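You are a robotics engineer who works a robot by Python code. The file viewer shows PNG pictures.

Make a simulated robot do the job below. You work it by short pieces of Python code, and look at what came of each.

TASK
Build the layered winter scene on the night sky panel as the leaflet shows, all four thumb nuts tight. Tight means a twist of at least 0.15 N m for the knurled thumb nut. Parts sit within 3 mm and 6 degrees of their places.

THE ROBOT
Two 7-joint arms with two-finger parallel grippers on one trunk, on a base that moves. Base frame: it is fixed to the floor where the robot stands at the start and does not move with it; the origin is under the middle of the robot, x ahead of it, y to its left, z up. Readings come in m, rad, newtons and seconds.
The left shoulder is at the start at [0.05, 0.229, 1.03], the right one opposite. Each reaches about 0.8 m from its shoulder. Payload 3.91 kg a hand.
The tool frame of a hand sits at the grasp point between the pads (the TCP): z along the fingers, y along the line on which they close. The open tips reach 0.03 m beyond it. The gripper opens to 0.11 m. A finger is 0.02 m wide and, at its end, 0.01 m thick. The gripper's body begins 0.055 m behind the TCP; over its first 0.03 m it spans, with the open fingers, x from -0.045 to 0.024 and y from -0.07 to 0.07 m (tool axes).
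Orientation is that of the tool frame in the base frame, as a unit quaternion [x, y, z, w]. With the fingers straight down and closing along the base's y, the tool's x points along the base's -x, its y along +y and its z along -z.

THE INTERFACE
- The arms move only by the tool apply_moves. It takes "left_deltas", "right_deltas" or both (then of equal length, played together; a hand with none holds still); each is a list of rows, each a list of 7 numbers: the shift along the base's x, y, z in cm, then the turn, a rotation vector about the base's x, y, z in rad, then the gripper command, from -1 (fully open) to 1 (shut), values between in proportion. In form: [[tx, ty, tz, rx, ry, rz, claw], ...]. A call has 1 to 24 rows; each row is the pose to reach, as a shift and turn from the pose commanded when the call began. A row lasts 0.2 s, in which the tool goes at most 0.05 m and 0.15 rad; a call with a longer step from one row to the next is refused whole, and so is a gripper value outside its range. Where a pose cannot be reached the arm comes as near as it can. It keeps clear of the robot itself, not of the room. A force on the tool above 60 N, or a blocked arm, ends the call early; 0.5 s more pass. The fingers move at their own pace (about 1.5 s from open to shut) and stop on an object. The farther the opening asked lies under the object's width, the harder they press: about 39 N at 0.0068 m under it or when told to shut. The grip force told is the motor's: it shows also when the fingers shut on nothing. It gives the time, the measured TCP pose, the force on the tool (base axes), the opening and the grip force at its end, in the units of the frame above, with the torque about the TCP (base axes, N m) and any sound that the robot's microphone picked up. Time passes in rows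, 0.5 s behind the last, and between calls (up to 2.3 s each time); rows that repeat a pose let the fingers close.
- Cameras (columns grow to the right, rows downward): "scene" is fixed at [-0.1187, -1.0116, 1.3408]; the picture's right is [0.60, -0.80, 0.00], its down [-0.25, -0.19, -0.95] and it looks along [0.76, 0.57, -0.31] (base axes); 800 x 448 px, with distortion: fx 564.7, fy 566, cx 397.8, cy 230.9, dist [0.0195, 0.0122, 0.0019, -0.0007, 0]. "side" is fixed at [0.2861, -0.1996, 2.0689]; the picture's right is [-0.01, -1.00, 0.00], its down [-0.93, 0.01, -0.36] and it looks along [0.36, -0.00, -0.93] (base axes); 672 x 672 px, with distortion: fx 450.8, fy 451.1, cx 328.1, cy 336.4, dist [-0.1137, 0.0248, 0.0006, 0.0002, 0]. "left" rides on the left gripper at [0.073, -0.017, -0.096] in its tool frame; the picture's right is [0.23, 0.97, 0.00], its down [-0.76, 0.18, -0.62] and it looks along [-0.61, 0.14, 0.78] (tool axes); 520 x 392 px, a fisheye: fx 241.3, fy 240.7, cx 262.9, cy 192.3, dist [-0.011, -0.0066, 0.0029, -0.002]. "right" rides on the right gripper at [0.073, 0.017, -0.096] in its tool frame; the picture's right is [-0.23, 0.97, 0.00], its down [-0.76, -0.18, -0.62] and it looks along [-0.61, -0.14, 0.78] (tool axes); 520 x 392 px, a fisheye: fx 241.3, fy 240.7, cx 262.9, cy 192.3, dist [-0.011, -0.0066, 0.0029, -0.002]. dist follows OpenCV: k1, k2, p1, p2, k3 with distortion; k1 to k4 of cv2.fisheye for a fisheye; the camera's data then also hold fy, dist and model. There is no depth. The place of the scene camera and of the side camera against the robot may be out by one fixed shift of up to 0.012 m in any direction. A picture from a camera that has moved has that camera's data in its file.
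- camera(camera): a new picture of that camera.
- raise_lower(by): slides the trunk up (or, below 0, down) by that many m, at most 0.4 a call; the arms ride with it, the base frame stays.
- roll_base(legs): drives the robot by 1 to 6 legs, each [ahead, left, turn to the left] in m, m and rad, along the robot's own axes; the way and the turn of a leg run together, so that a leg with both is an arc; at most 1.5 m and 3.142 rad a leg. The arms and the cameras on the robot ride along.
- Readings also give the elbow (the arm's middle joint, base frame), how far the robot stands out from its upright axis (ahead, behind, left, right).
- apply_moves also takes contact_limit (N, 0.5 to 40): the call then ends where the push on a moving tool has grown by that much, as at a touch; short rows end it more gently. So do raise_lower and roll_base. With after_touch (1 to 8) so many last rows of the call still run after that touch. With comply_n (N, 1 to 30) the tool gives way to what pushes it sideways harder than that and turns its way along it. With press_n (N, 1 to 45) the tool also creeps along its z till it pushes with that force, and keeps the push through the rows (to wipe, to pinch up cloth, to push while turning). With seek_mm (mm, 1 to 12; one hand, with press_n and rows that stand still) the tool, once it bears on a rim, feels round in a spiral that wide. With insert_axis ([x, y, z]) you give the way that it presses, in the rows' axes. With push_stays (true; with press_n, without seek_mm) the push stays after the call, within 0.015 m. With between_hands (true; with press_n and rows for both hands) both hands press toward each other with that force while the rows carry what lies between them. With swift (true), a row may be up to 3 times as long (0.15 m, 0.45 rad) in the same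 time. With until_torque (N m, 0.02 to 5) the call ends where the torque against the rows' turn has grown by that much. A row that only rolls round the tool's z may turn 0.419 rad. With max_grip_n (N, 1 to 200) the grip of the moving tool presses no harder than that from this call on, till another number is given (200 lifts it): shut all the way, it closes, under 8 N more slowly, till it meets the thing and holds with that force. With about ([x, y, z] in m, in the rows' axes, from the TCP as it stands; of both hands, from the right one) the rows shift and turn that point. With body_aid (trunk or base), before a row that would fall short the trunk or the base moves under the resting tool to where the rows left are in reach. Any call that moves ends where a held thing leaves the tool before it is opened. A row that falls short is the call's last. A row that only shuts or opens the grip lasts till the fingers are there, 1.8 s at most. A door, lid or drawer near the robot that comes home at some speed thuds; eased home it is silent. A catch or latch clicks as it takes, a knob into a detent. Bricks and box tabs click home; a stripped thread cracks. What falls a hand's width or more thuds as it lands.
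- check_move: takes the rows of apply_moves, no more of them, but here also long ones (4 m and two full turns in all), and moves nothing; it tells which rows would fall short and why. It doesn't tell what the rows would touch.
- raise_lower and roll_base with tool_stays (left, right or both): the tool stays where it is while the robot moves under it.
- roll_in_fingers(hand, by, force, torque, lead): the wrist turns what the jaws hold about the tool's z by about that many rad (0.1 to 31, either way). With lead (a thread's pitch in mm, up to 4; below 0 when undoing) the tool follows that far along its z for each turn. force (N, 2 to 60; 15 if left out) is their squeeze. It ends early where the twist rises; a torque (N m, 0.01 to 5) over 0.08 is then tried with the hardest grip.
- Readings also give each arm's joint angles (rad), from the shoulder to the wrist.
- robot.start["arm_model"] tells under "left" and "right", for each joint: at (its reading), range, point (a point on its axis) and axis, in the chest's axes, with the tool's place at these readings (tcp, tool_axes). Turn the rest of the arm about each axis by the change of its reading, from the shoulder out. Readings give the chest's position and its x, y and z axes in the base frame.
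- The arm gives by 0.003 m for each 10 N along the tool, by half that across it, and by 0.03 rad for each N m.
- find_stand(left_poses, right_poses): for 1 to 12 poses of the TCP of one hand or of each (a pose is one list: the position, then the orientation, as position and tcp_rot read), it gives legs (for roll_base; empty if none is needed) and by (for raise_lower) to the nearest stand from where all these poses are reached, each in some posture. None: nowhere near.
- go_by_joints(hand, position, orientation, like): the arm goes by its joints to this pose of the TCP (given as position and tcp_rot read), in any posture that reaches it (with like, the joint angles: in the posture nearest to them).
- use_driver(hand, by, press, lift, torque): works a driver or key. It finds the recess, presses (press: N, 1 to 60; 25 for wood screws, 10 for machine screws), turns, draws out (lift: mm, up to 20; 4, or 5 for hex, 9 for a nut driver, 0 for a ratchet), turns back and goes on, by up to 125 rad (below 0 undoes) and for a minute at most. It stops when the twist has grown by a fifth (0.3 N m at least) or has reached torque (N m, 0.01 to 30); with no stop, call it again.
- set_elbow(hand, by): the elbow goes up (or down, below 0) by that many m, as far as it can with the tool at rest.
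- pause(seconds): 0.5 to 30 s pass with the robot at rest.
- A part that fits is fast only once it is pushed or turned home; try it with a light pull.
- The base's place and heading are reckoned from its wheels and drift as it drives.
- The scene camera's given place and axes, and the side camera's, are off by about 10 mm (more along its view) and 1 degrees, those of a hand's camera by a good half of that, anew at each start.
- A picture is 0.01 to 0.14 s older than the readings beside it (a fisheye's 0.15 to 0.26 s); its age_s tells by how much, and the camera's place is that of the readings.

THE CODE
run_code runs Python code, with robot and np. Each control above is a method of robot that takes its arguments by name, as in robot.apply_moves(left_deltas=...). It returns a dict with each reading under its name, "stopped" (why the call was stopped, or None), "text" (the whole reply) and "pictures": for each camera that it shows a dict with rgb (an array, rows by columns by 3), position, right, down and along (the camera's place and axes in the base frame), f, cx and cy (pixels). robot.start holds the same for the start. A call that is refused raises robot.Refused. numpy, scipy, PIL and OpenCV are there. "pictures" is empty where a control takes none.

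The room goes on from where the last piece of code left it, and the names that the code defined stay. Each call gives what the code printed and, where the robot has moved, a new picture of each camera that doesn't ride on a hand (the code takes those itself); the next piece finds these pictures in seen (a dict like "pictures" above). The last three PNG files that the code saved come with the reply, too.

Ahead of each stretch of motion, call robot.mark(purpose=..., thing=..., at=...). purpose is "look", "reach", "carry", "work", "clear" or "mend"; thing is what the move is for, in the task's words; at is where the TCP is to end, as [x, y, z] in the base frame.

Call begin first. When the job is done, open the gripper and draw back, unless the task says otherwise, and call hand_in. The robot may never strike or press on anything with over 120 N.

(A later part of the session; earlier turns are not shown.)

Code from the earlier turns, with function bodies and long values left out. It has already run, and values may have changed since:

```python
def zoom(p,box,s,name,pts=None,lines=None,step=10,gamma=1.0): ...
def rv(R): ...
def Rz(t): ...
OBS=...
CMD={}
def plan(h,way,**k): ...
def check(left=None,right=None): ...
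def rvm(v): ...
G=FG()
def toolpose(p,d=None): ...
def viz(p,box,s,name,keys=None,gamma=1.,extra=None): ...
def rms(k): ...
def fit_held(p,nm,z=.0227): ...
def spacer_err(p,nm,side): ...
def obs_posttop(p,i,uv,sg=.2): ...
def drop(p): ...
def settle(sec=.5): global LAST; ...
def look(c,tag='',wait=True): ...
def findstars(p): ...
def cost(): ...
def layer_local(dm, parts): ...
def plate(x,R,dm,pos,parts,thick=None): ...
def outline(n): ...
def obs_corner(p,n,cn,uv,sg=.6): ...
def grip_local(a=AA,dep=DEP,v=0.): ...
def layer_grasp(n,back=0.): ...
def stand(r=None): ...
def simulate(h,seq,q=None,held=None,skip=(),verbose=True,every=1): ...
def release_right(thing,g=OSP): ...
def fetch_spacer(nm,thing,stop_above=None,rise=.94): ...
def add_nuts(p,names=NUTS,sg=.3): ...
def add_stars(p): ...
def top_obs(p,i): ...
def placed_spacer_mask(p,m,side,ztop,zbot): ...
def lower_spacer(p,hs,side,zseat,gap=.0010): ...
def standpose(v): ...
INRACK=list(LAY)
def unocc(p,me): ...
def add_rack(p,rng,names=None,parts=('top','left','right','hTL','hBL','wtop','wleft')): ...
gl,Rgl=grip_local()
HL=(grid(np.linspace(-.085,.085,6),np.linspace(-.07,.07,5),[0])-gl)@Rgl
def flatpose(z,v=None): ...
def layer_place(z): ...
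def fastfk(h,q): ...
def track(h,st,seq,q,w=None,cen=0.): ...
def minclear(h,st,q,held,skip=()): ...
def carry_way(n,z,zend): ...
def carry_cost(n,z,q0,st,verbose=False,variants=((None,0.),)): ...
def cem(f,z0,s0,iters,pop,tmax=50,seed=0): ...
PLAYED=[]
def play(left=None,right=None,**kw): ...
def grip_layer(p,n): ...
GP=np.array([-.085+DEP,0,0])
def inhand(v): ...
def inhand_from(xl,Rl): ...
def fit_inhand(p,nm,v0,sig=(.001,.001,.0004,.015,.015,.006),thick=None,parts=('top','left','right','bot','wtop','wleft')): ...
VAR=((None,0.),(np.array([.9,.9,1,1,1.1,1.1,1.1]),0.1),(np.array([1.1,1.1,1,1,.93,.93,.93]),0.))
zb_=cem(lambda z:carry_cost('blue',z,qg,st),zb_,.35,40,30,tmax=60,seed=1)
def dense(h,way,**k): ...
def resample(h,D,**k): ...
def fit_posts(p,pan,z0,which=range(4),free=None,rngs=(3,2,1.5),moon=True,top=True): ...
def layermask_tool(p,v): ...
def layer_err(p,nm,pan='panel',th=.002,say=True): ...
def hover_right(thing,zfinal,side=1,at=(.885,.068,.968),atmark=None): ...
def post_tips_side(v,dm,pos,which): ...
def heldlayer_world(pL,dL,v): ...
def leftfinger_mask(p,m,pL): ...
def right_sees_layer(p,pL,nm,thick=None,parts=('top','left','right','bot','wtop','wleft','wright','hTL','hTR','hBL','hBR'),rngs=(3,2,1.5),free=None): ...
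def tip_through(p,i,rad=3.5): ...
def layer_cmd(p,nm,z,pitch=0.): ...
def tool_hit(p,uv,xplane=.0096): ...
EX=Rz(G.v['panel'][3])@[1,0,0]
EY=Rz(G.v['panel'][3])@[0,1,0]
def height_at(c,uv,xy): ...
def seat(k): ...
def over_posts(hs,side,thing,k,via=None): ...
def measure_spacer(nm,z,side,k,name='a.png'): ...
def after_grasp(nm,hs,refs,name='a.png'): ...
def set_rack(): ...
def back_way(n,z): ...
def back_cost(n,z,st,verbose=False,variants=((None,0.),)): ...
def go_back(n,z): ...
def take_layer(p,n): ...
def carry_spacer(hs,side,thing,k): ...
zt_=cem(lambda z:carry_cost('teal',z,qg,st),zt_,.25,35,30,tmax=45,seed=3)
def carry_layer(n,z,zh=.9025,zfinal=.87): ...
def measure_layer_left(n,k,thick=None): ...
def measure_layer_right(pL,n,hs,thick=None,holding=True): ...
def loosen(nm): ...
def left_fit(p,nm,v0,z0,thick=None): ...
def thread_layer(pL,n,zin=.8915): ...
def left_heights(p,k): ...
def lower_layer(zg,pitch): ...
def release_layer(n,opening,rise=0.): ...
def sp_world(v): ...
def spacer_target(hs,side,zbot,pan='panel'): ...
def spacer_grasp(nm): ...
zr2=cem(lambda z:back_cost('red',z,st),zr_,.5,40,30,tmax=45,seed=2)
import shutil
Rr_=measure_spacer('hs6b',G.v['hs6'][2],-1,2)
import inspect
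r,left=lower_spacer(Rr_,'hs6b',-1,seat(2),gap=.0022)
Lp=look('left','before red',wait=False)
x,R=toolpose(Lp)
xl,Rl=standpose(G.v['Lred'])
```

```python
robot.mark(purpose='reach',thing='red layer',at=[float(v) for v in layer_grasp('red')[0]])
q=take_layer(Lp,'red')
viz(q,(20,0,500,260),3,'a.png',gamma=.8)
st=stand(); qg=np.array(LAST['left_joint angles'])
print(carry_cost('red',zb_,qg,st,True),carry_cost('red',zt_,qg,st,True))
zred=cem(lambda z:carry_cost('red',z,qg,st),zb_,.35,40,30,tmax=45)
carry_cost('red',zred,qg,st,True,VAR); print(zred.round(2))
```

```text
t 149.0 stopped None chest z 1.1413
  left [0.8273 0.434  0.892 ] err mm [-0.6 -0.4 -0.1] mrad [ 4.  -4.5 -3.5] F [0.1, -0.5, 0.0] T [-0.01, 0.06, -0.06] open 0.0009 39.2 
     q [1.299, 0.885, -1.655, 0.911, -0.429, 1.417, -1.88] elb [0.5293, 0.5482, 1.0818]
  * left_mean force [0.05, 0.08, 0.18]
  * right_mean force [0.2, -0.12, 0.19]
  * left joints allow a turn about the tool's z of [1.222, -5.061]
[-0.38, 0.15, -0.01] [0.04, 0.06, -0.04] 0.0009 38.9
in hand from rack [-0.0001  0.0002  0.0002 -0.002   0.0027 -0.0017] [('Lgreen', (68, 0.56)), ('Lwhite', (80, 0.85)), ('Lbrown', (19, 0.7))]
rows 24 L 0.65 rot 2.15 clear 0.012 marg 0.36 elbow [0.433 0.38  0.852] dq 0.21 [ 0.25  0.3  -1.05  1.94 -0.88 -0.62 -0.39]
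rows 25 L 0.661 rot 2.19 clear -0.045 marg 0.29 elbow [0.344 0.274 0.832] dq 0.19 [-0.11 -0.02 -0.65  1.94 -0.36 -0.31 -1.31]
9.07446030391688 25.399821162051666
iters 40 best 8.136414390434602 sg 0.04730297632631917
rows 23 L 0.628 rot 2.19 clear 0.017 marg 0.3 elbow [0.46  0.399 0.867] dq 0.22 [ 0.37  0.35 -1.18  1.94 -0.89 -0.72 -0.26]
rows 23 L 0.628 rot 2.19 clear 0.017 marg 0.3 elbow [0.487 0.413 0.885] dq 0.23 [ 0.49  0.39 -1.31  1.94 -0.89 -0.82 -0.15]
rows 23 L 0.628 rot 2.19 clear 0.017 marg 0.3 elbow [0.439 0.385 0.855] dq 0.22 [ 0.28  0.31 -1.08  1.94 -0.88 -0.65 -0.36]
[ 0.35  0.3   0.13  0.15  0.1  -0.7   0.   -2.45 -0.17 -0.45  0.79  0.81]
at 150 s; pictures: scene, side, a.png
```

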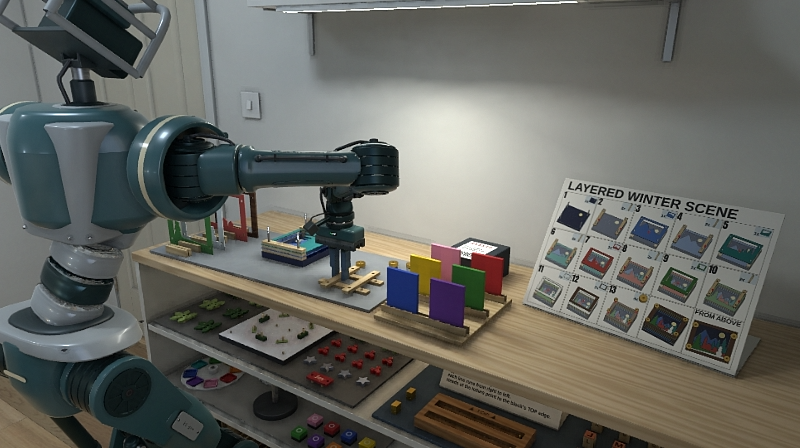

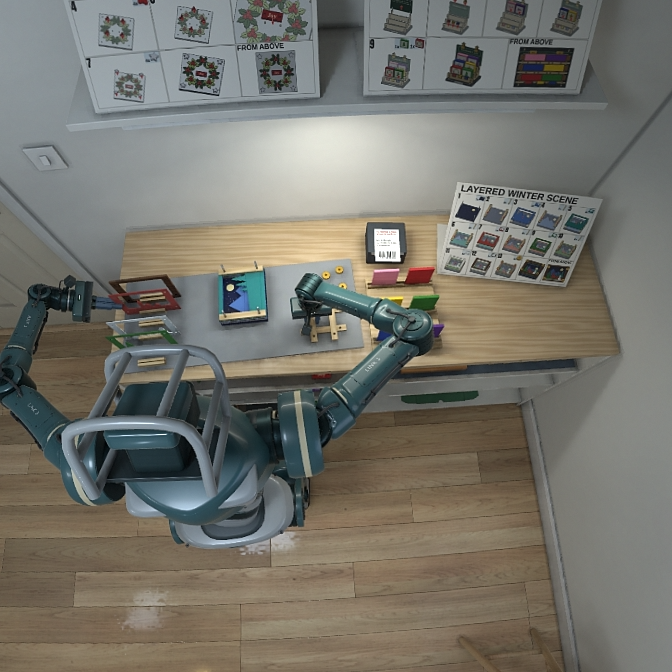

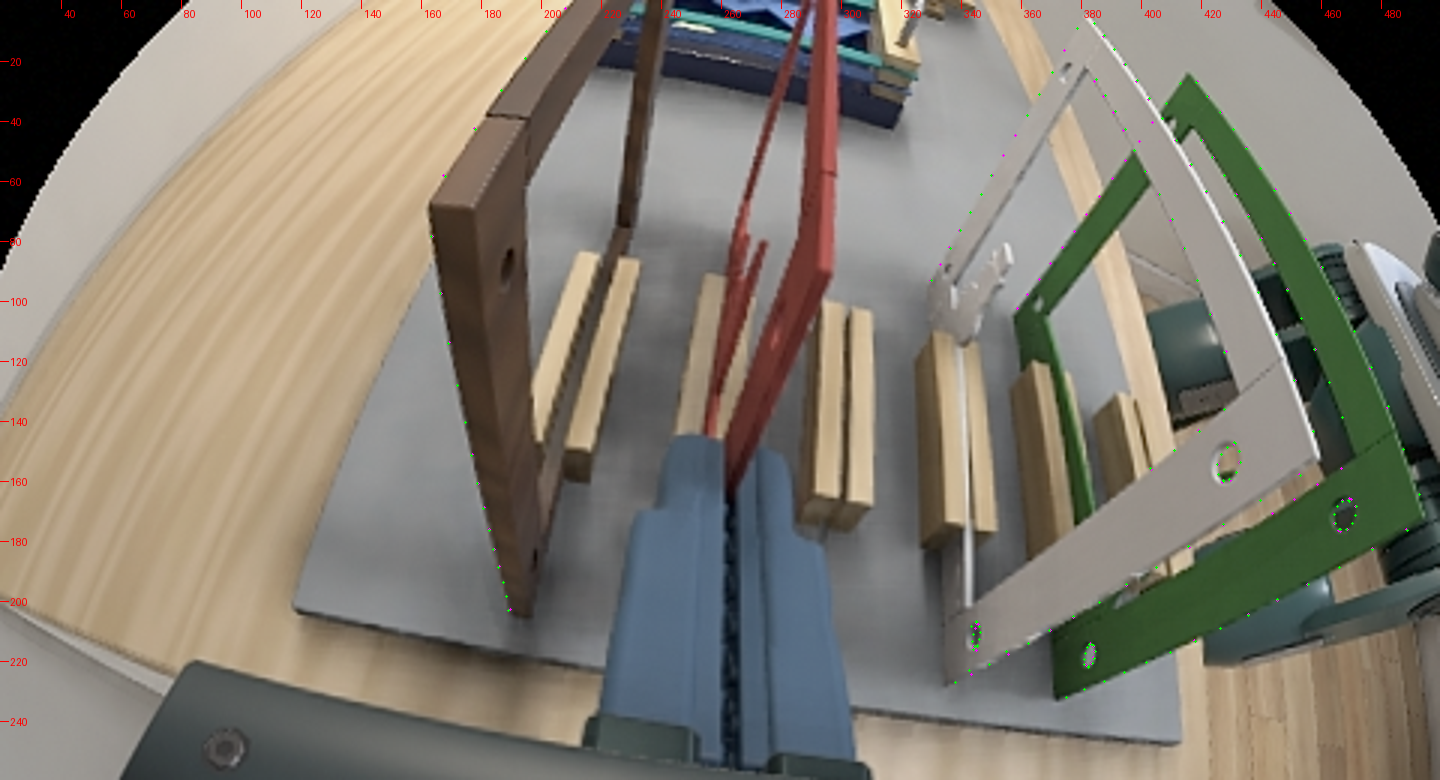

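```python
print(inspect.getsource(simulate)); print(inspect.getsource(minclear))
(xg,Rg),way=carry_way('red',zred,.9025); seq=plan('left',way)
print(simulate('left',st,seq,qg,HL) if True else '')
```

```text
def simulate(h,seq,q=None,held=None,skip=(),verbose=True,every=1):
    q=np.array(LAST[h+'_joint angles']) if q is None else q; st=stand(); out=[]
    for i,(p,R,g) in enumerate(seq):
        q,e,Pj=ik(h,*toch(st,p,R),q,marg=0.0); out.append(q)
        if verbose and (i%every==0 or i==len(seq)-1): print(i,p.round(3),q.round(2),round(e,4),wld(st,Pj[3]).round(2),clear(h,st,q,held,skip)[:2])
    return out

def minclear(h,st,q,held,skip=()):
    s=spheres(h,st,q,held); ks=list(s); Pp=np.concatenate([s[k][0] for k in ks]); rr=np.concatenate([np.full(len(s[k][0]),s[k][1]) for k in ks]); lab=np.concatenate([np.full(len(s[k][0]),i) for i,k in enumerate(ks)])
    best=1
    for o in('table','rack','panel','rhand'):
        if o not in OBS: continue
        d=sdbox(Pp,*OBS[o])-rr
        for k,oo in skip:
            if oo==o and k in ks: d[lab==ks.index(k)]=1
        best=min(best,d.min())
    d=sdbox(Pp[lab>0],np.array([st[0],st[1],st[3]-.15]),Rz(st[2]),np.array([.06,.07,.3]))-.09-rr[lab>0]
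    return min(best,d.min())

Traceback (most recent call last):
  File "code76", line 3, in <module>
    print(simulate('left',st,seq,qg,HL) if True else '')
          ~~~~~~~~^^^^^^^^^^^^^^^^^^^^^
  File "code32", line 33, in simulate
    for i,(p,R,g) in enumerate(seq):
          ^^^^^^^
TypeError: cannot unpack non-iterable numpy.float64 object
at 150 s; pictures: none, as the robot has not moved
```

```python
_=simulate('left',seq,None,HL); print(check(left=seq[:24]))
```

```text
0 [0.828 0.434 0.909] [ 1.33  0.9  -1.66  0.93 -0.43  1.42 -1.84] 0.0 [0.53 0.55 1.09] [(-0.045, 'held', 'rack'), (-0.014, 'fing', 'rack')]
1 [0.828 0.434 0.944] [ 1.4   0.94 -1.65  1.   -0.45  1.43 -1.77] 0.0 [0.52 0.56 1.11] [(-0.045, 'held', 'rack'), (-0.014, 'fing', 'rack')]
2 [0.827 0.434 0.983] [ 1.47  0.97 -1.65  1.05 -0.46  1.45 -1.69] 0.0 [0.52 0.56 1.12] [(-0.046, 'held', 'rack'), (0.015, 'fing', 'rack')]
3 [0.827 0.434 1.021] [ 1.55  0.98 -1.64  1.07 -0.46  1.48 -1.62] 0.0 [0.51 0.56 1.14] [(-0.012, 'held', 'rack'), (0.053, 'fing', 'rack')]
4 [0.827 0.421 1.052] [ 1.6   0.98 -1.63  1.1  -0.44  1.49 -1.5 ] 0.0 [0.51 0.56 1.15] [(0.02, 'held', 'rack'), (0.084, 'fing', 'rack')]
5 [0.828 0.398 1.062] [ 1.6   0.97 -1.63  1.14 -0.38  1.47 -1.38] 0.0 [0.52 0.56 1.15] [(0.032, 'held', 'rack'), (0.094, 'fing', 'rack')]
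6 [0.829 0.375 1.072] [ 1.6   0.96 -1.63  1.19 -0.32  1.42 -1.27] 0.0 [0.52 0.56 1.15] [(0.045, 'held', 'rack'), (0.087, 'body', 'rack')]
7 [0.828 0.35  1.078] [ 1.59  0.97 -1.63  1.27 -0.26  1.33 -1.16] 0.0 [0.52 0.56 1.14] [(0.055, 'held', 'rack'), (0.08, 'body', 'rack')]
8 [0.827 0.326 1.081] [ 1.57  0.99 -1.63  1.38 -0.21  1.2  -1.08] 0.0 [0.51 0.57 1.14] [(0.062, 'held', 'rack'), (0.075, 'body', 'rack')]
9 [0.825 0.302 1.081] [ 1.55  1.01 -1.63  1.5  -0.17  1.05 -1.01] 0.0 [0.5  0.57 1.14] [(0.067, 'held', 'rack'), (0.069, 'body', 'rack')]
10 [0.822 0.279 1.079] [ 1.53  1.03 -1.63  1.61 -0.13  0.88 -0.96] 0.0 [0.5  0.57 1.13] [(0.061, 'body', 'rack'), (0.071, 'held', 'rack')]
11 [0.819 0.256 1.075] [ 1.5   1.05 -1.63  1.73 -0.08  0.69 -0.92] 0.0 [0.49 0.57 1.13] [(0.053, 'body', 'rack'), (0.084, 'held', 'rack')]
12 [0.816 0.233 1.072] [ 1.47  1.05 -1.62  1.84 -0.03  0.5  -0.9 ] 0.0 [0.49 0.57 1.12] [(0.046, 'body', 'rack'), (0.078, 'wrist', 'rack')]
13 [0.813 0.211 1.068] [ 1.41  1.03 -1.58  1.94  0.03  0.3  -0.91] 0.0 [0.5  0.57 1.11] [(0.04, 'body', 'rack'), (0.071, 'wrist', 'rack')]
14 [0.81  0.188 1.064] [ 1.32  1.   -1.5   2.03  0.09  0.1  -0.93] 0.0 [0.5  0.57 1.1 ] [(0.035, 'body', 'rack'), (0.066, 'wrist', 'rack')]
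15 [0.807 0.165 1.06 ] [ 1.19  0.94 -1.39  2.1   0.12 -0.11 -0.94] 0.0001 [0.51 0.56 1.07] [(0.032, 'body', 'rack'), (0.061, 'wrist', 'rack')]
16 [0.804 0.142 1.056] [ 1.07  0.85 -1.28  2.16  0.09 -0.32 -0.92] 0.0001 [0.52 0.54 1.04] [(0.031, 'body', 'rack'), (0.057, 'wrist', 'rack')]
17 [0.801 0.12  1.052] [ 0.97  0.74 -1.22  2.19  0.04 -0.53 -0.87] 0.0001 [0.53 0.51 1.01] [(0.045, 'body', 'rack'), (0.059, 'wrist', 'rack')]
18 [0.798 0.097 1.047] [ 0.9   0.61 -1.18  2.21 -0.04 -0.72 -0.83] 0.0 [0.55 0.48 0.98] [(0.054, 'body', 'rack'), (0.07, 'wrist', 'rack')]
19 [0.794 0.077 1.039] [ 0.83  0.48 -1.17  2.21 -0.14 -0.89 -0.78] 0.0 [0.55 0.45 0.96] [(0.063, 'held', 'rhand'), (0.068, 'body', 'rack')]
20 [0.789 0.06  1.024] [ 0.73  0.37 -1.17  2.18 -0.27 -0.99 -0.72] 0.0 [0.55 0.42 0.93] [(0.053, 'held', 'rhand'), (0.06, 'elbow', 'table')]
21 [0.782 0.058 0.993] [ 0.59  0.34 -1.17  2.14 -0.47 -0.94 -0.6 ] 0.0 [0.52 0.4  0.9 ] [(0.036, 'cam', 'rack'), (0.051, 'elbow', 'table')]
22 [0.778 0.061 0.955] [ 0.45  0.35 -1.16  2.08 -0.67 -0.83 -0.46] 0.0001 [0.48 0.4  0.88] [(0.026, 'cam', 'rack'), (0.038, 'fing', 'panel')]
23 [0.777 0.062 0.92 ] [ 0.38  0.35 -1.16  2.   -0.81 -0.74 -0.35] 0.0 [0.46 0.4  0.87] [(0.003, 'fing', 'panel'), (0.025, 'held', 'panel')]
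24 [0.777 0.062 0.902] [ 0.34  0.34 -1.15  1.95 -0.88 -0.7  -0.3 ] 0.0 [0.45 0.4  0.86] [(-0.013, 'fing', 'panel'), (0.008, 'held', 'panel')]
every row is in reach
at 150 s; pictures: scene, side
```

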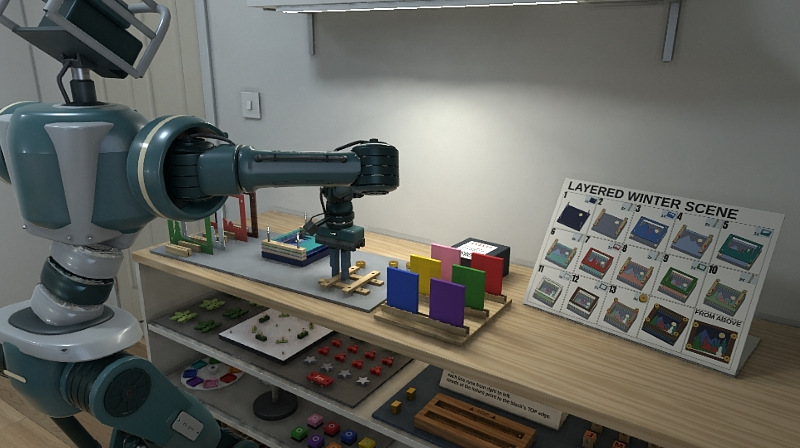

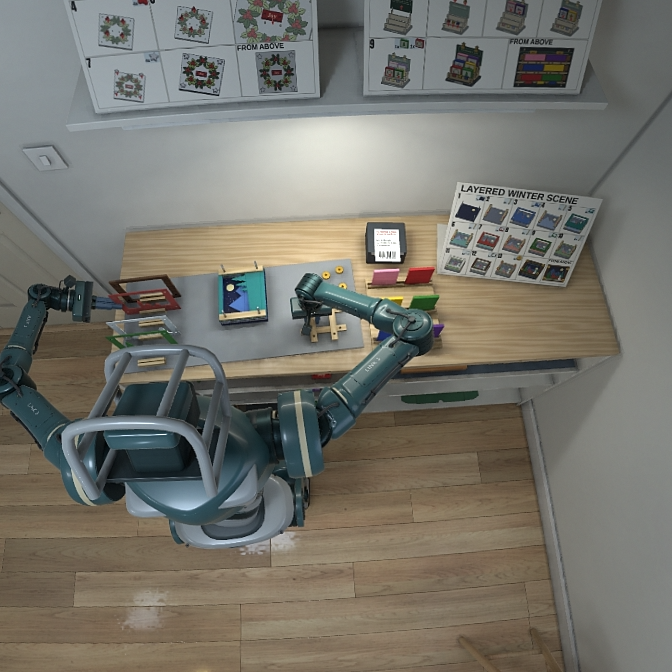

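```python
carry_layer('red',zred,zh=.9025,zfinal=.868)
pL=measure_layer_left('red',2)
```

```text
t 153.9 stopped None chest z 1.1438
  left [0.798  0.1078 1.0514] err mm [-1.8 -2.1  0.9] mrad [ 2.1 -0.8 -3. ] F [-0.5, 0.0, 0.9] T [-0.01, 0.06, 0.0] open 0.0005 38.7 
     q [0.955, 0.684, -1.216, 2.206, -0.012, -0.618, -0.833] elb [0.5425, 0.5033, 1.0035]
  * left joints allow a turn about the tool's z of [3.665, -3.142]
model [ 0.96   0.688 -1.218  2.205 -0.008 -0.617 -0.828]
end model [ 0.37  0.35 -1.18  1.94 -0.89 -0.72 -0.26] [0.4598 0.3987 0.8666]
t 156.2 stopped None chest z 1.1438
  left [0.7748 0.0604 0.9027] err mm [-2.  -1.1  0.2] mrad [-0. -0. -7.] F [-0.1, -0.2, 0.1] T [0.01, 0.03, -0.01] open 0.0005 39.0 
     q [0.356, 0.347, -1.168, 1.95, -0.885, -0.709, -0.283] elb [0.455, 0.3968, 0.8653]
  * left joints allow a turn about the tool's z of [3.84, -1.396]
[-0.24, 0.12, -0.07] [-0.03, 0.05, 0.01]
hred [-0.0003 -0.     -0.0001  0.0018  0.002   0.0012] [0.6 0.5 0.1 1.8 1.3 6.2] (44, 0.36)
[('hred', (44, 0.36)), ('posts', (50, 0.59))] tool-cmd mm [-1.64 -0.93  0.39]
hole-post mm (NL,NR,FL,FR) [[-1.73, -1.11, 6.97], [-2.23, -1.16, 6.65], [-1.66, -1.86, 6.65], [-2.16, -1.91, 6.33]]
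at 157 s; pictures: scene, side, b.png
```

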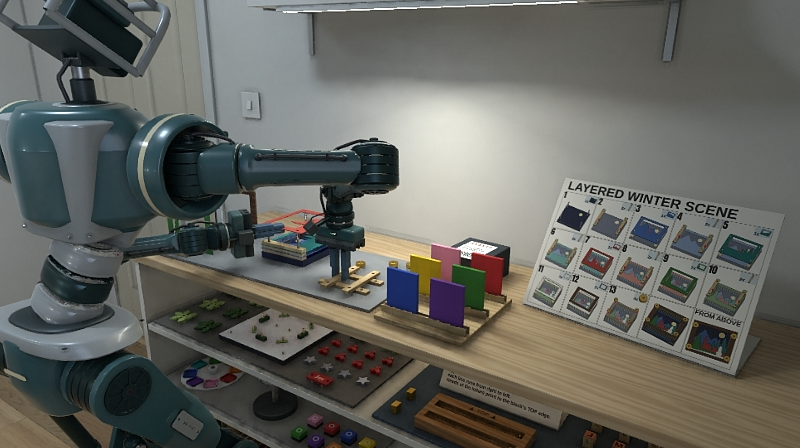

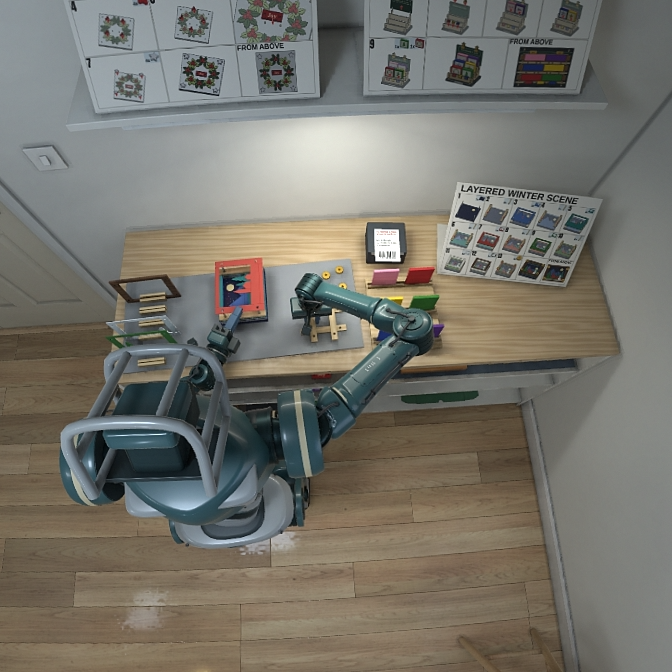

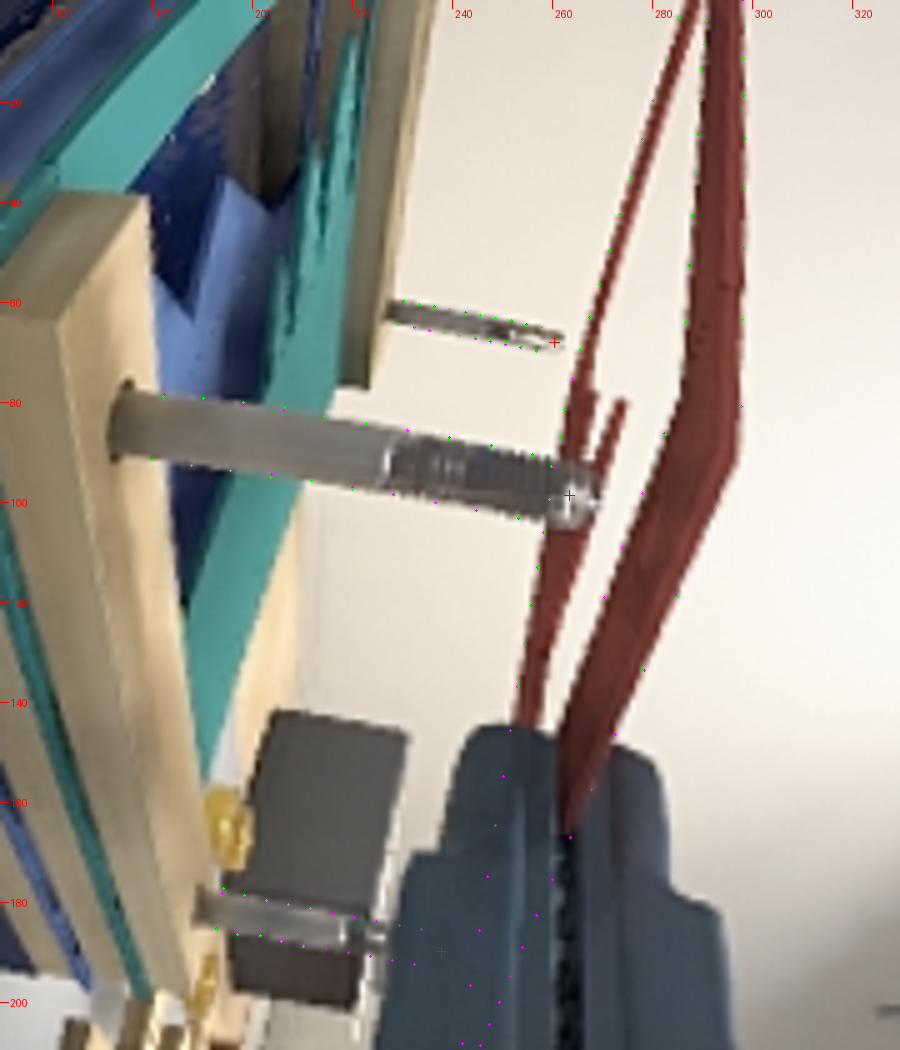

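```python
hover_right('seventh spacer onto the far posts',seat(3))
pR=measure_layer_right(pL,'red','hs7')
```

```text
t 160.2 stopped None chest z 1.1391
  right [0.8836 0.0688 0.9682] err mm [-1.4  0.8  0.2] mrad [ 7.3 -3.9 -3.3] F [0.9, 0.4, -0.5] T [0.06, -0.03, -0.02] open 0.017 39.4 
     q [1.758, 0.295, -1.812, 1.283, -1.346, 1.436, -0.574] elb [0.7321, -0.1882, 1.1904]
  * right joints allow a turn about the tool's z of [3.665, -2.443]
hs7o [-0.0016 -0.      0.0242  0.0006 -0.0002] [0.1 0.1 0.4 2.3 3.9] (28, 0.28)
stars 5 moon (11, 0.33) tip pred [333.3487  60.6459] seen [333.5113  60.877 ]
layer (91, 0.68)
hole-post mm (NL,NR,FL,FR) [[-0.91, -1.24, 5.62], [-1.57, -1.31, 5.37], [-0.82, -2.24, 5.14], [-1.48, -2.3, 4.89]]
[ 0.0004 -0.0002  0.0001  0.0015  0.0026 -0.0004]
at 161 s; pictures: scene, side, a.png
```

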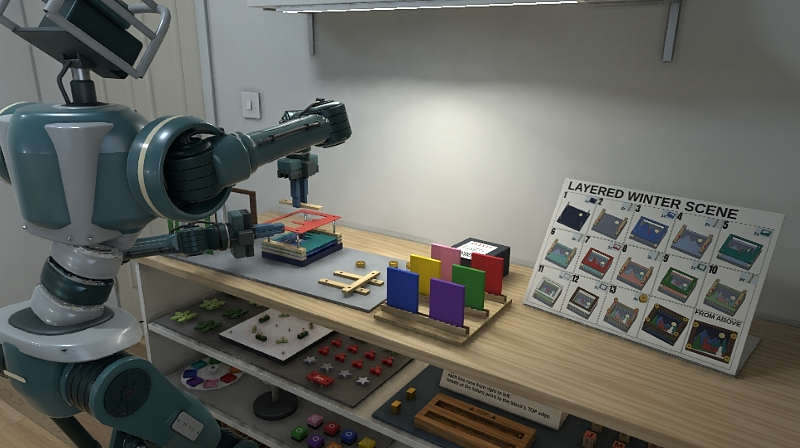

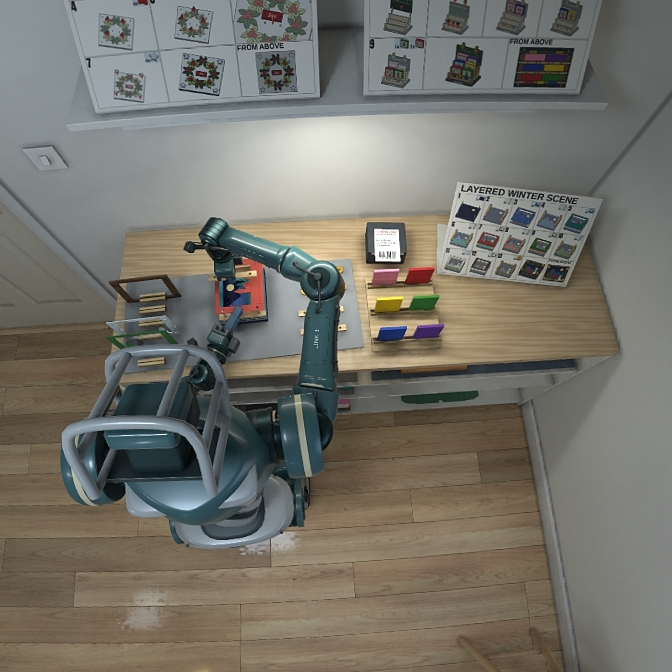

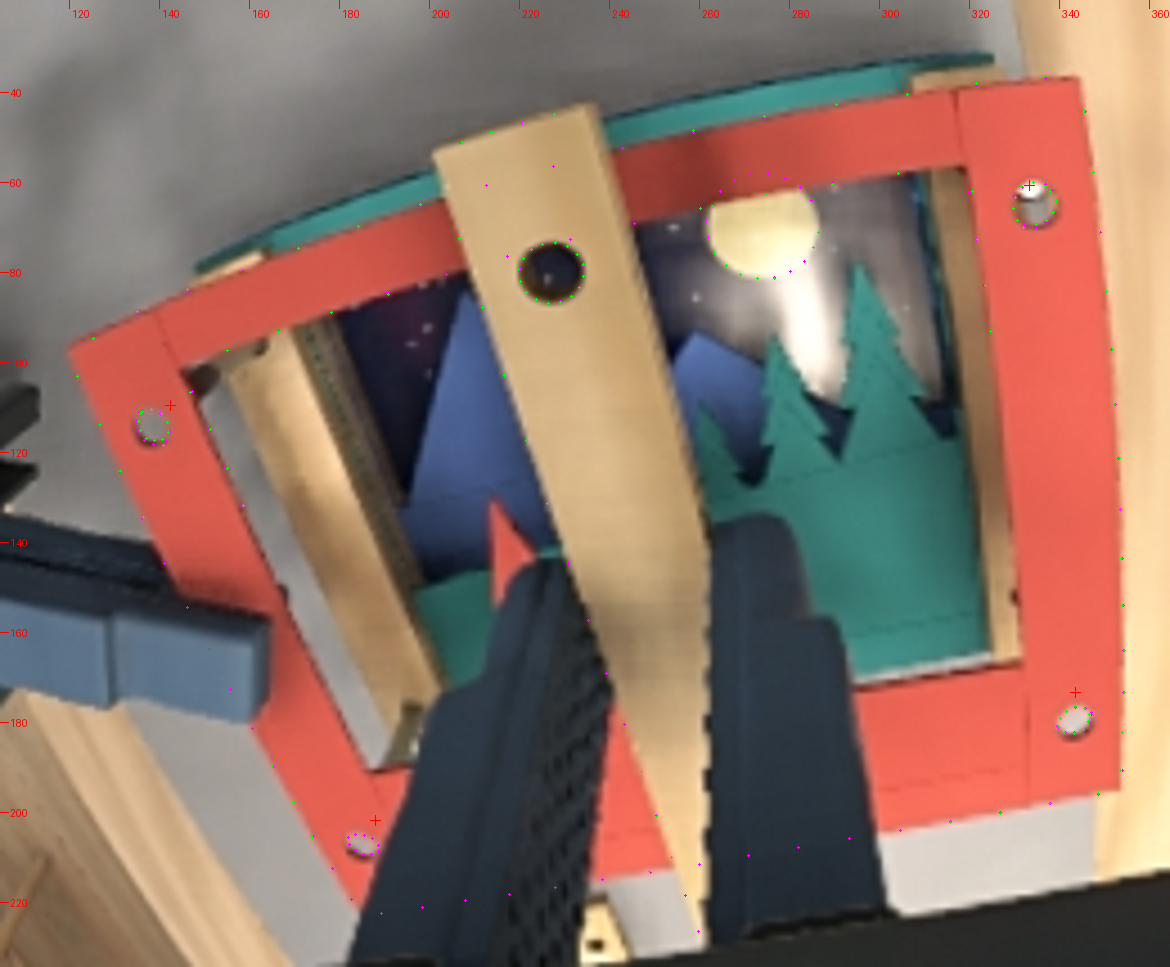

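```python
robot.mark(purpose='carry',thing='red layer onto the four posts',at=[float(v) for v in layer_place(.874)[0]])
q,w=thread_layer(pL,'red')
```

```text
[  1.1576   1.104  -10.1156] [-2.2147 -3.4309  6.6661]
t 162.0 stopped None chest z 1.1391
  left [0.7768 0.0607 0.8921] err mm [-1.2 -1.9 -0.3] mrad [ 1.  -2.5 -5.4] F [-0.3, -0.8, -0.8] T [0.04, -0.01, -0.1] open 0.0009 38.8 
     q [0.337, 0.344, -1.159, 1.925, -0.932, -0.691, -0.25] elb [0.4534, 0.3958, 0.8588]
  * left joints allow a turn about the tool's z of [3.84, -1.396]
[-0.54, -0.01, 0.2] [0.04, 0.05, -0.04]
at 163 s; pictures: scene, side, b.png, a.png
```

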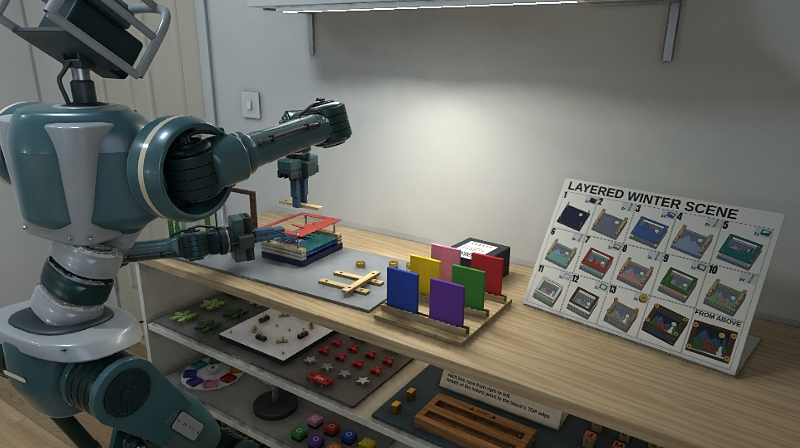

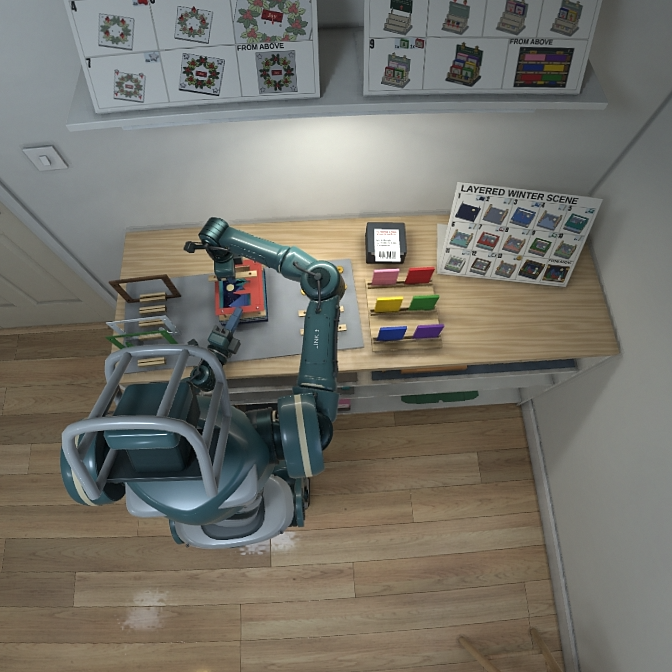

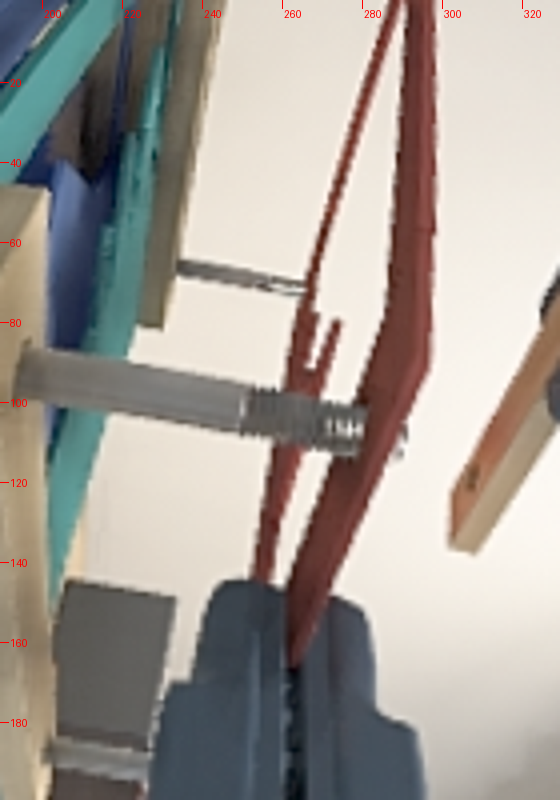

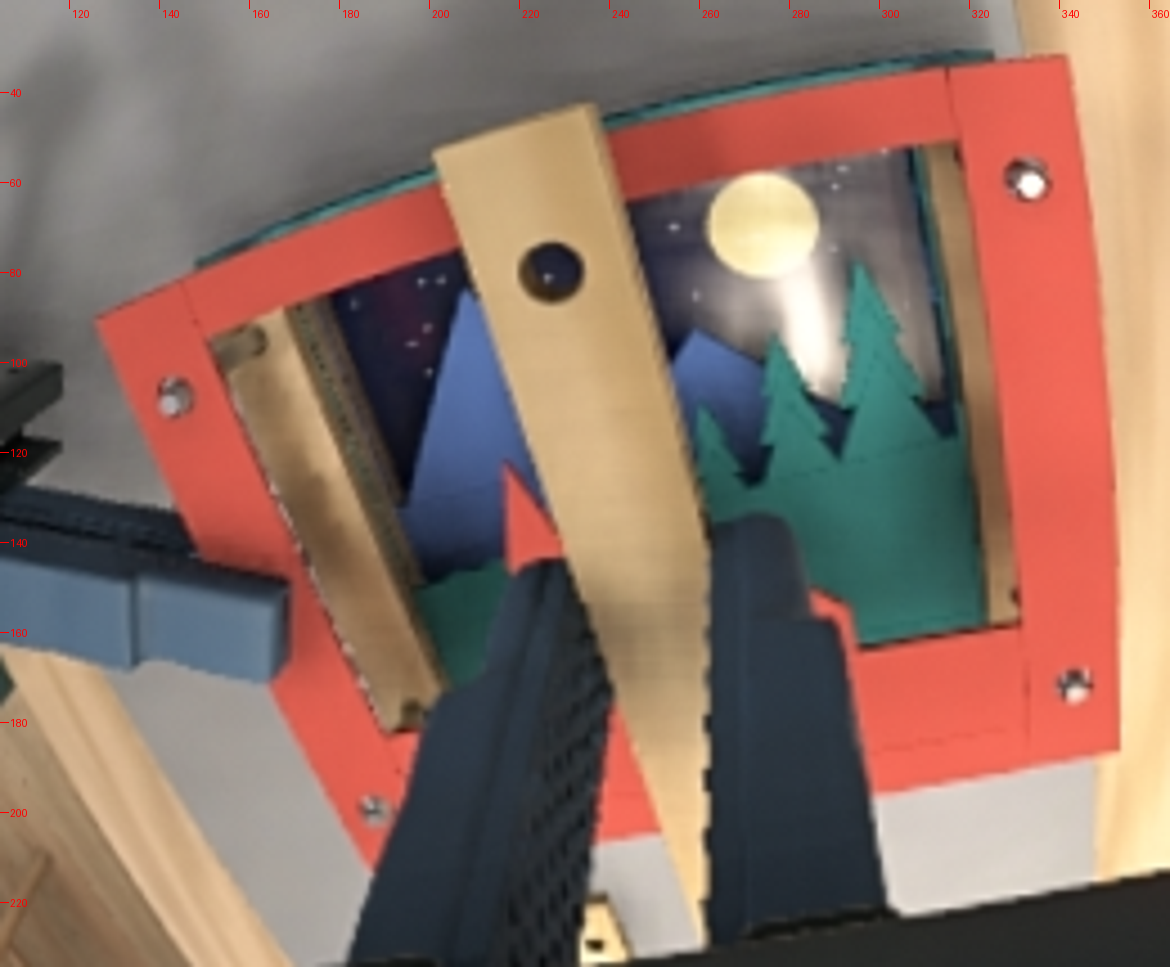

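```python
r=lower_layer(.8745,.061); assert not r['stopped']
q=release_layer('red',.009)
```

```text
t 163.8 stopped stopped in row 3 (left hand): the force on the tool changed by as much as was asked; the commanded pose now lies on the row's line, as far along as the tool got chest z 1.1391
  left [0.7783 0.0607 0.8827] err mm [0. 0. 0.] mrad [0. 0. 0.] F [0.2, -0.8, -0.6] T [0.0, 0.03, -0.11] open 0.0009 38.6 
     q [0.333, 0.339, -1.159, 1.918, -0.892, -0.702, -0.262] elb [0.4509, 0.3924, 0.8614]
  * left joints allow a turn about the tool's z of [3.84, -1.222]
  * stopped in row 3 (left hand) the force on the tool changed by as much as was asked; the commanded pose now lies on the row's line, as far along as the tool got
Traceback (most recent call last):
  File "code81", line 1, in <module>
    r=lower_layer(.8745,.061); assert not r['stopped']
                                      ^^^^^^^^^^^^^^^^
AssertionError
at 164 s; pictures: scene, side
```

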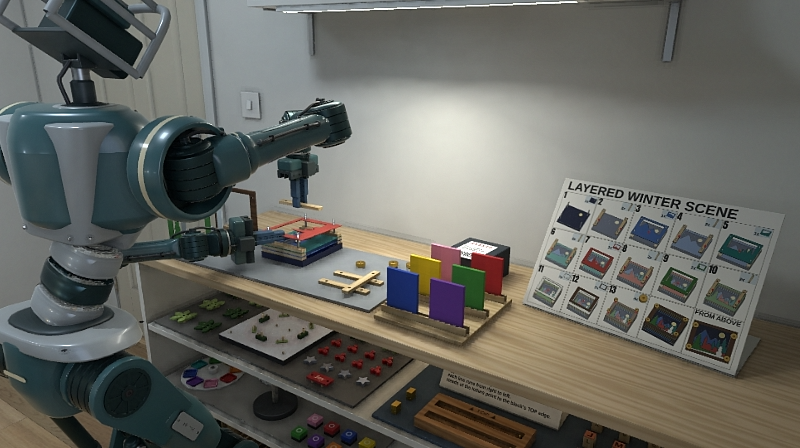

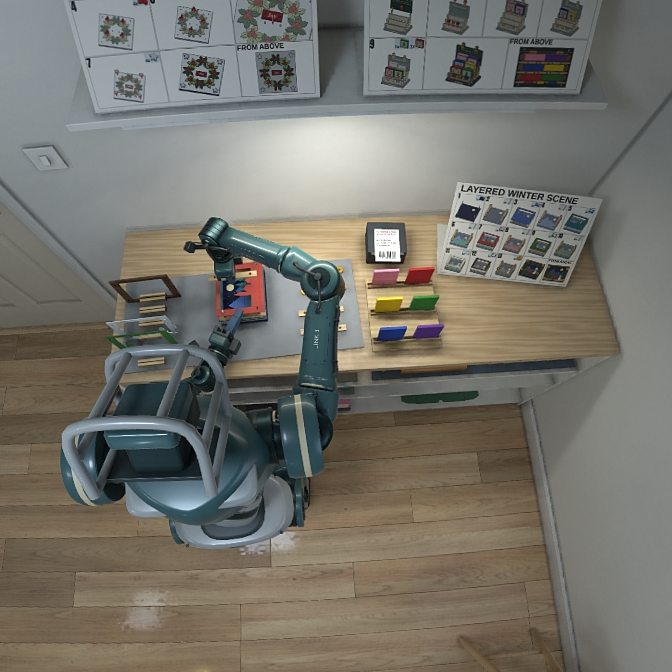

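```python
print(r['text'][:1500])
q=look('left','red stopped'); print(LAST['left_mean force'],LAST['left_wrist_torque'])
w=look('right','red stopped',wait=False)
zoom(q,(190,0,330,200),5,'b.png',step=20,gamma=.7); zoom(w,(105,20,365,235),4.5,'a.png',step=20)
```

```text
time_s: 163.8
left_position: [0.7783, 0.0607, 0.8827]
left_tcp_rot: [0.594, 0.402, 0.382, 0.583]
left_contact_force: [0.2, -0.8, -0.6]
left_wrist_torque: [0.0, 0.03, -0.11]
left_opening: 0.0009
left_finger_force: 38.6
left_joint angles: [0.333, 0.339, -1.159, 1.918, -0.892, -0.702, -0.262]
left_elbow: [0.4509, 0.3924, 0.8614]
right_position: [0.8833, 0.0674, 0.9697]
right_tcp_rot: [0.672, 0.741, 0.004, -0.001]
right_contact_force: [-0.3, 0.6, -0.4]
right_wrist_torque: [-0.01, 0.03, -0.01]
right_opening: 0.017
right_finger_force: 39.1
right_joint angles: [1.759, 0.297, -1.812, 1.286, -1.344, 1.438, -0.574]
right_elbow: [0.728, -0.1903, 1.193]
left joints allow a turn about the tool's z of: [3.84, -1.222]
trunk travel left (down, up): [-0.36, 0.143]
robot x, y, heading: [0.3398, 0.0592, 0.138]
stands out: [0.594, 0.295, 0.378, 0.37]
chest position: [0.3423, 0.0603, 1.1391]
chest axes: [[0.9902, 0.1396, -0.0001], [-0.1396, 0.9902, 0.0], [0.0001, 0.0, 1.0]]
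stopped in row 3 (left hand): the force on the tool changed by as much as was asked; the commanded pose now lies on the row's line, as far along as the tool got
[-0.26, -0.61, -0.25] [0.02, -0.01, -0.03]
at 164 s; pictures: scene, side, b.png, a.png
```

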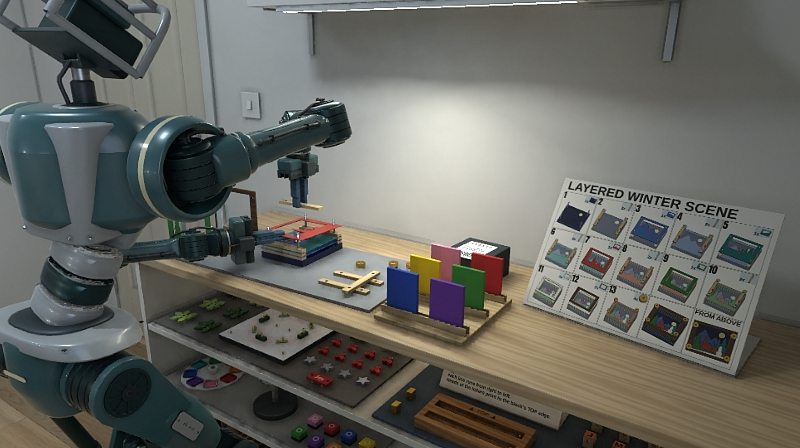

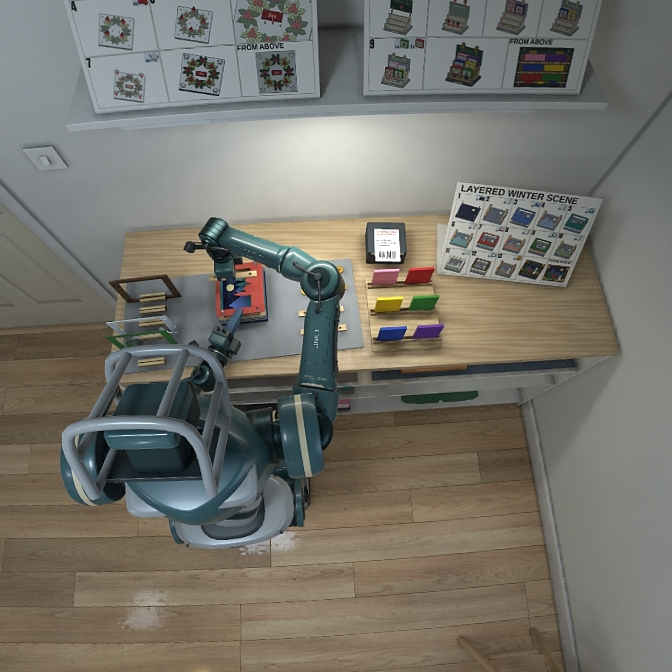

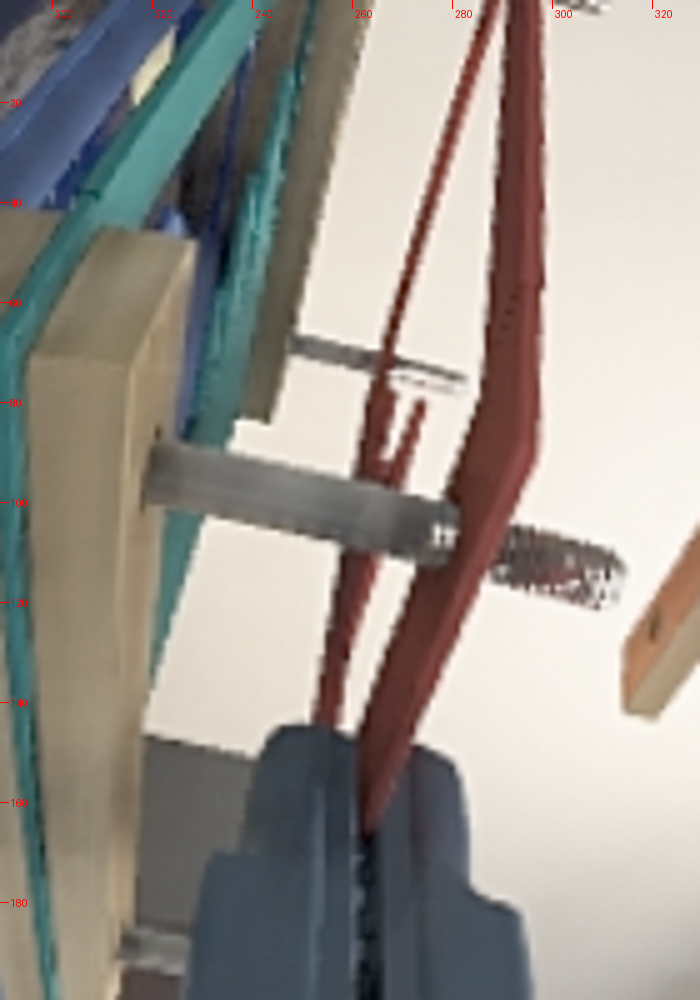

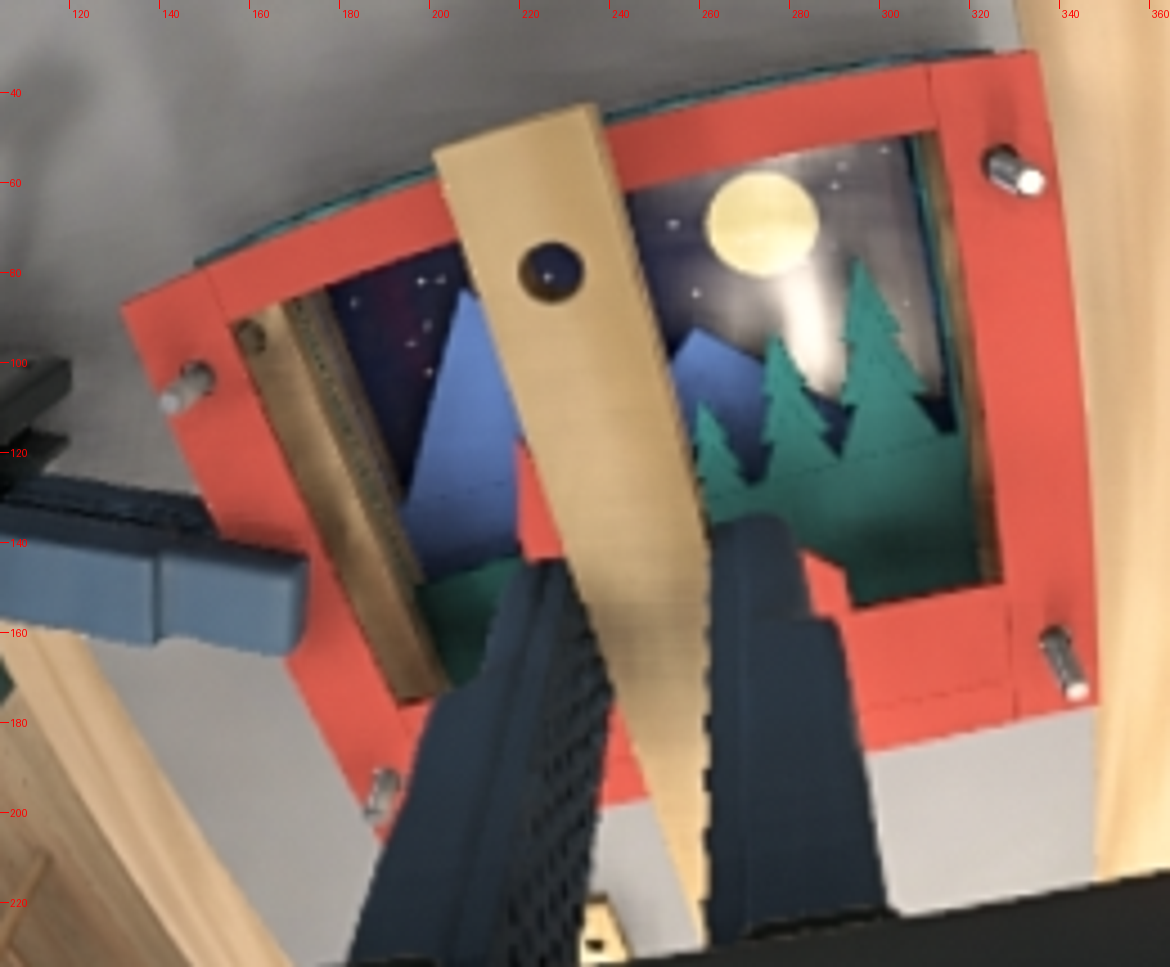

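```python
pe,Re,_g=[x for x in PLAYED if x['h']=='left'][-1]['seq'][-1]
g0=pe+Re@(Rgl.T@(GP-gl)); print(pe,g0)
def lpose(t,zg=.8745,pitch=.061):
    Rr=rvm(EY*pitch*t); g=np.r_[g0[:2]+EX[:2]*.075*(1-np.cos(pitch*t)),g0[2]+(zg-g0[2])*t]; return g+Rr@(pe-g0),Rr@Re
for t in (.4,.5,.6,.7,1): print(t,lpose(t)[0],(CMD['left'][0]-lpose(t)[0])*1e3,rv(CMD['left'][1]@lpose(t)[1].T)*1e3)
```

```text
[0.778  0.0626 0.8924] [0.8057 0.0511 0.8925]
0.4 [0.778  0.0626 0.8858] [ 0.2942 -1.923  -3.127 ] [ 1.8502 11.3157 -0.3981]
0.5 [0.778  0.0626 0.8842] [ 0.278  -1.9246 -1.4877] [ 2.4463  5.2449 -0.4071]
0.6 [0.778  0.0626 0.8825] [ 0.2581 -1.9265  0.1517] [ 3.0424 -0.8259 -0.4161]
0.7 [0.7781 0.0626 0.8809] [ 0.2344 -1.9289  1.7911] [ 3.6384 -6.8967 -0.4251]
1 [0.7782 0.0626 0.876 ] [ 0.1409 -1.9381  6.7096] [  5.4265 -25.1091  -0.4521]
at 164 s; pictures: none, as the robot has not moved
```

```python
CMD['left']=list(lpose(.6))
r=play(left=[(*lpose(t),1.) for t in(.8,1)],contact_limit=4); assert not r['stopped']
q=release_layer('red',.009)
```

```text
t 165.1 stopped None chest z 1.1391
  left [0.7774 0.0603 0.8775] err mm [-0.8 -2.3  1.5] mrad [3.5 0.8 0.3] F [-0.5, -0.9, -0.3] T [0.01, 0.05, 0.02] open 0.0006 38.4 
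     q [0.333, 0.339, -1.161, 1.911, -0.866, -0.703, -0.269] elb [0.4502, 0.3942, 0.8585]
  * left joints allow a turn about the tool's z of [3.84, -1.222]
t 167.3 stopped None chest z 1.1391
  left [0.7501 0.0594 0.8776] err mm [-1.2 -0.6  1.6] mrad [ 3.8  2.7 -1.7] F [-0.2, 0.7, -0.1] T [-0.02, 0.01, 0.01] open 0.0096 0.0 
     q [0.274, 0.356, -1.18, 1.976, -0.911, -0.737, -0.281] elb [0.4316, 0.3978, 0.8554]
  * left joints allow a turn about the tool's z of [3.84, -1.047]
[-0.28, -0.11, 0.01]
at 168 s; pictures: scene, side, a.png, b.png
```

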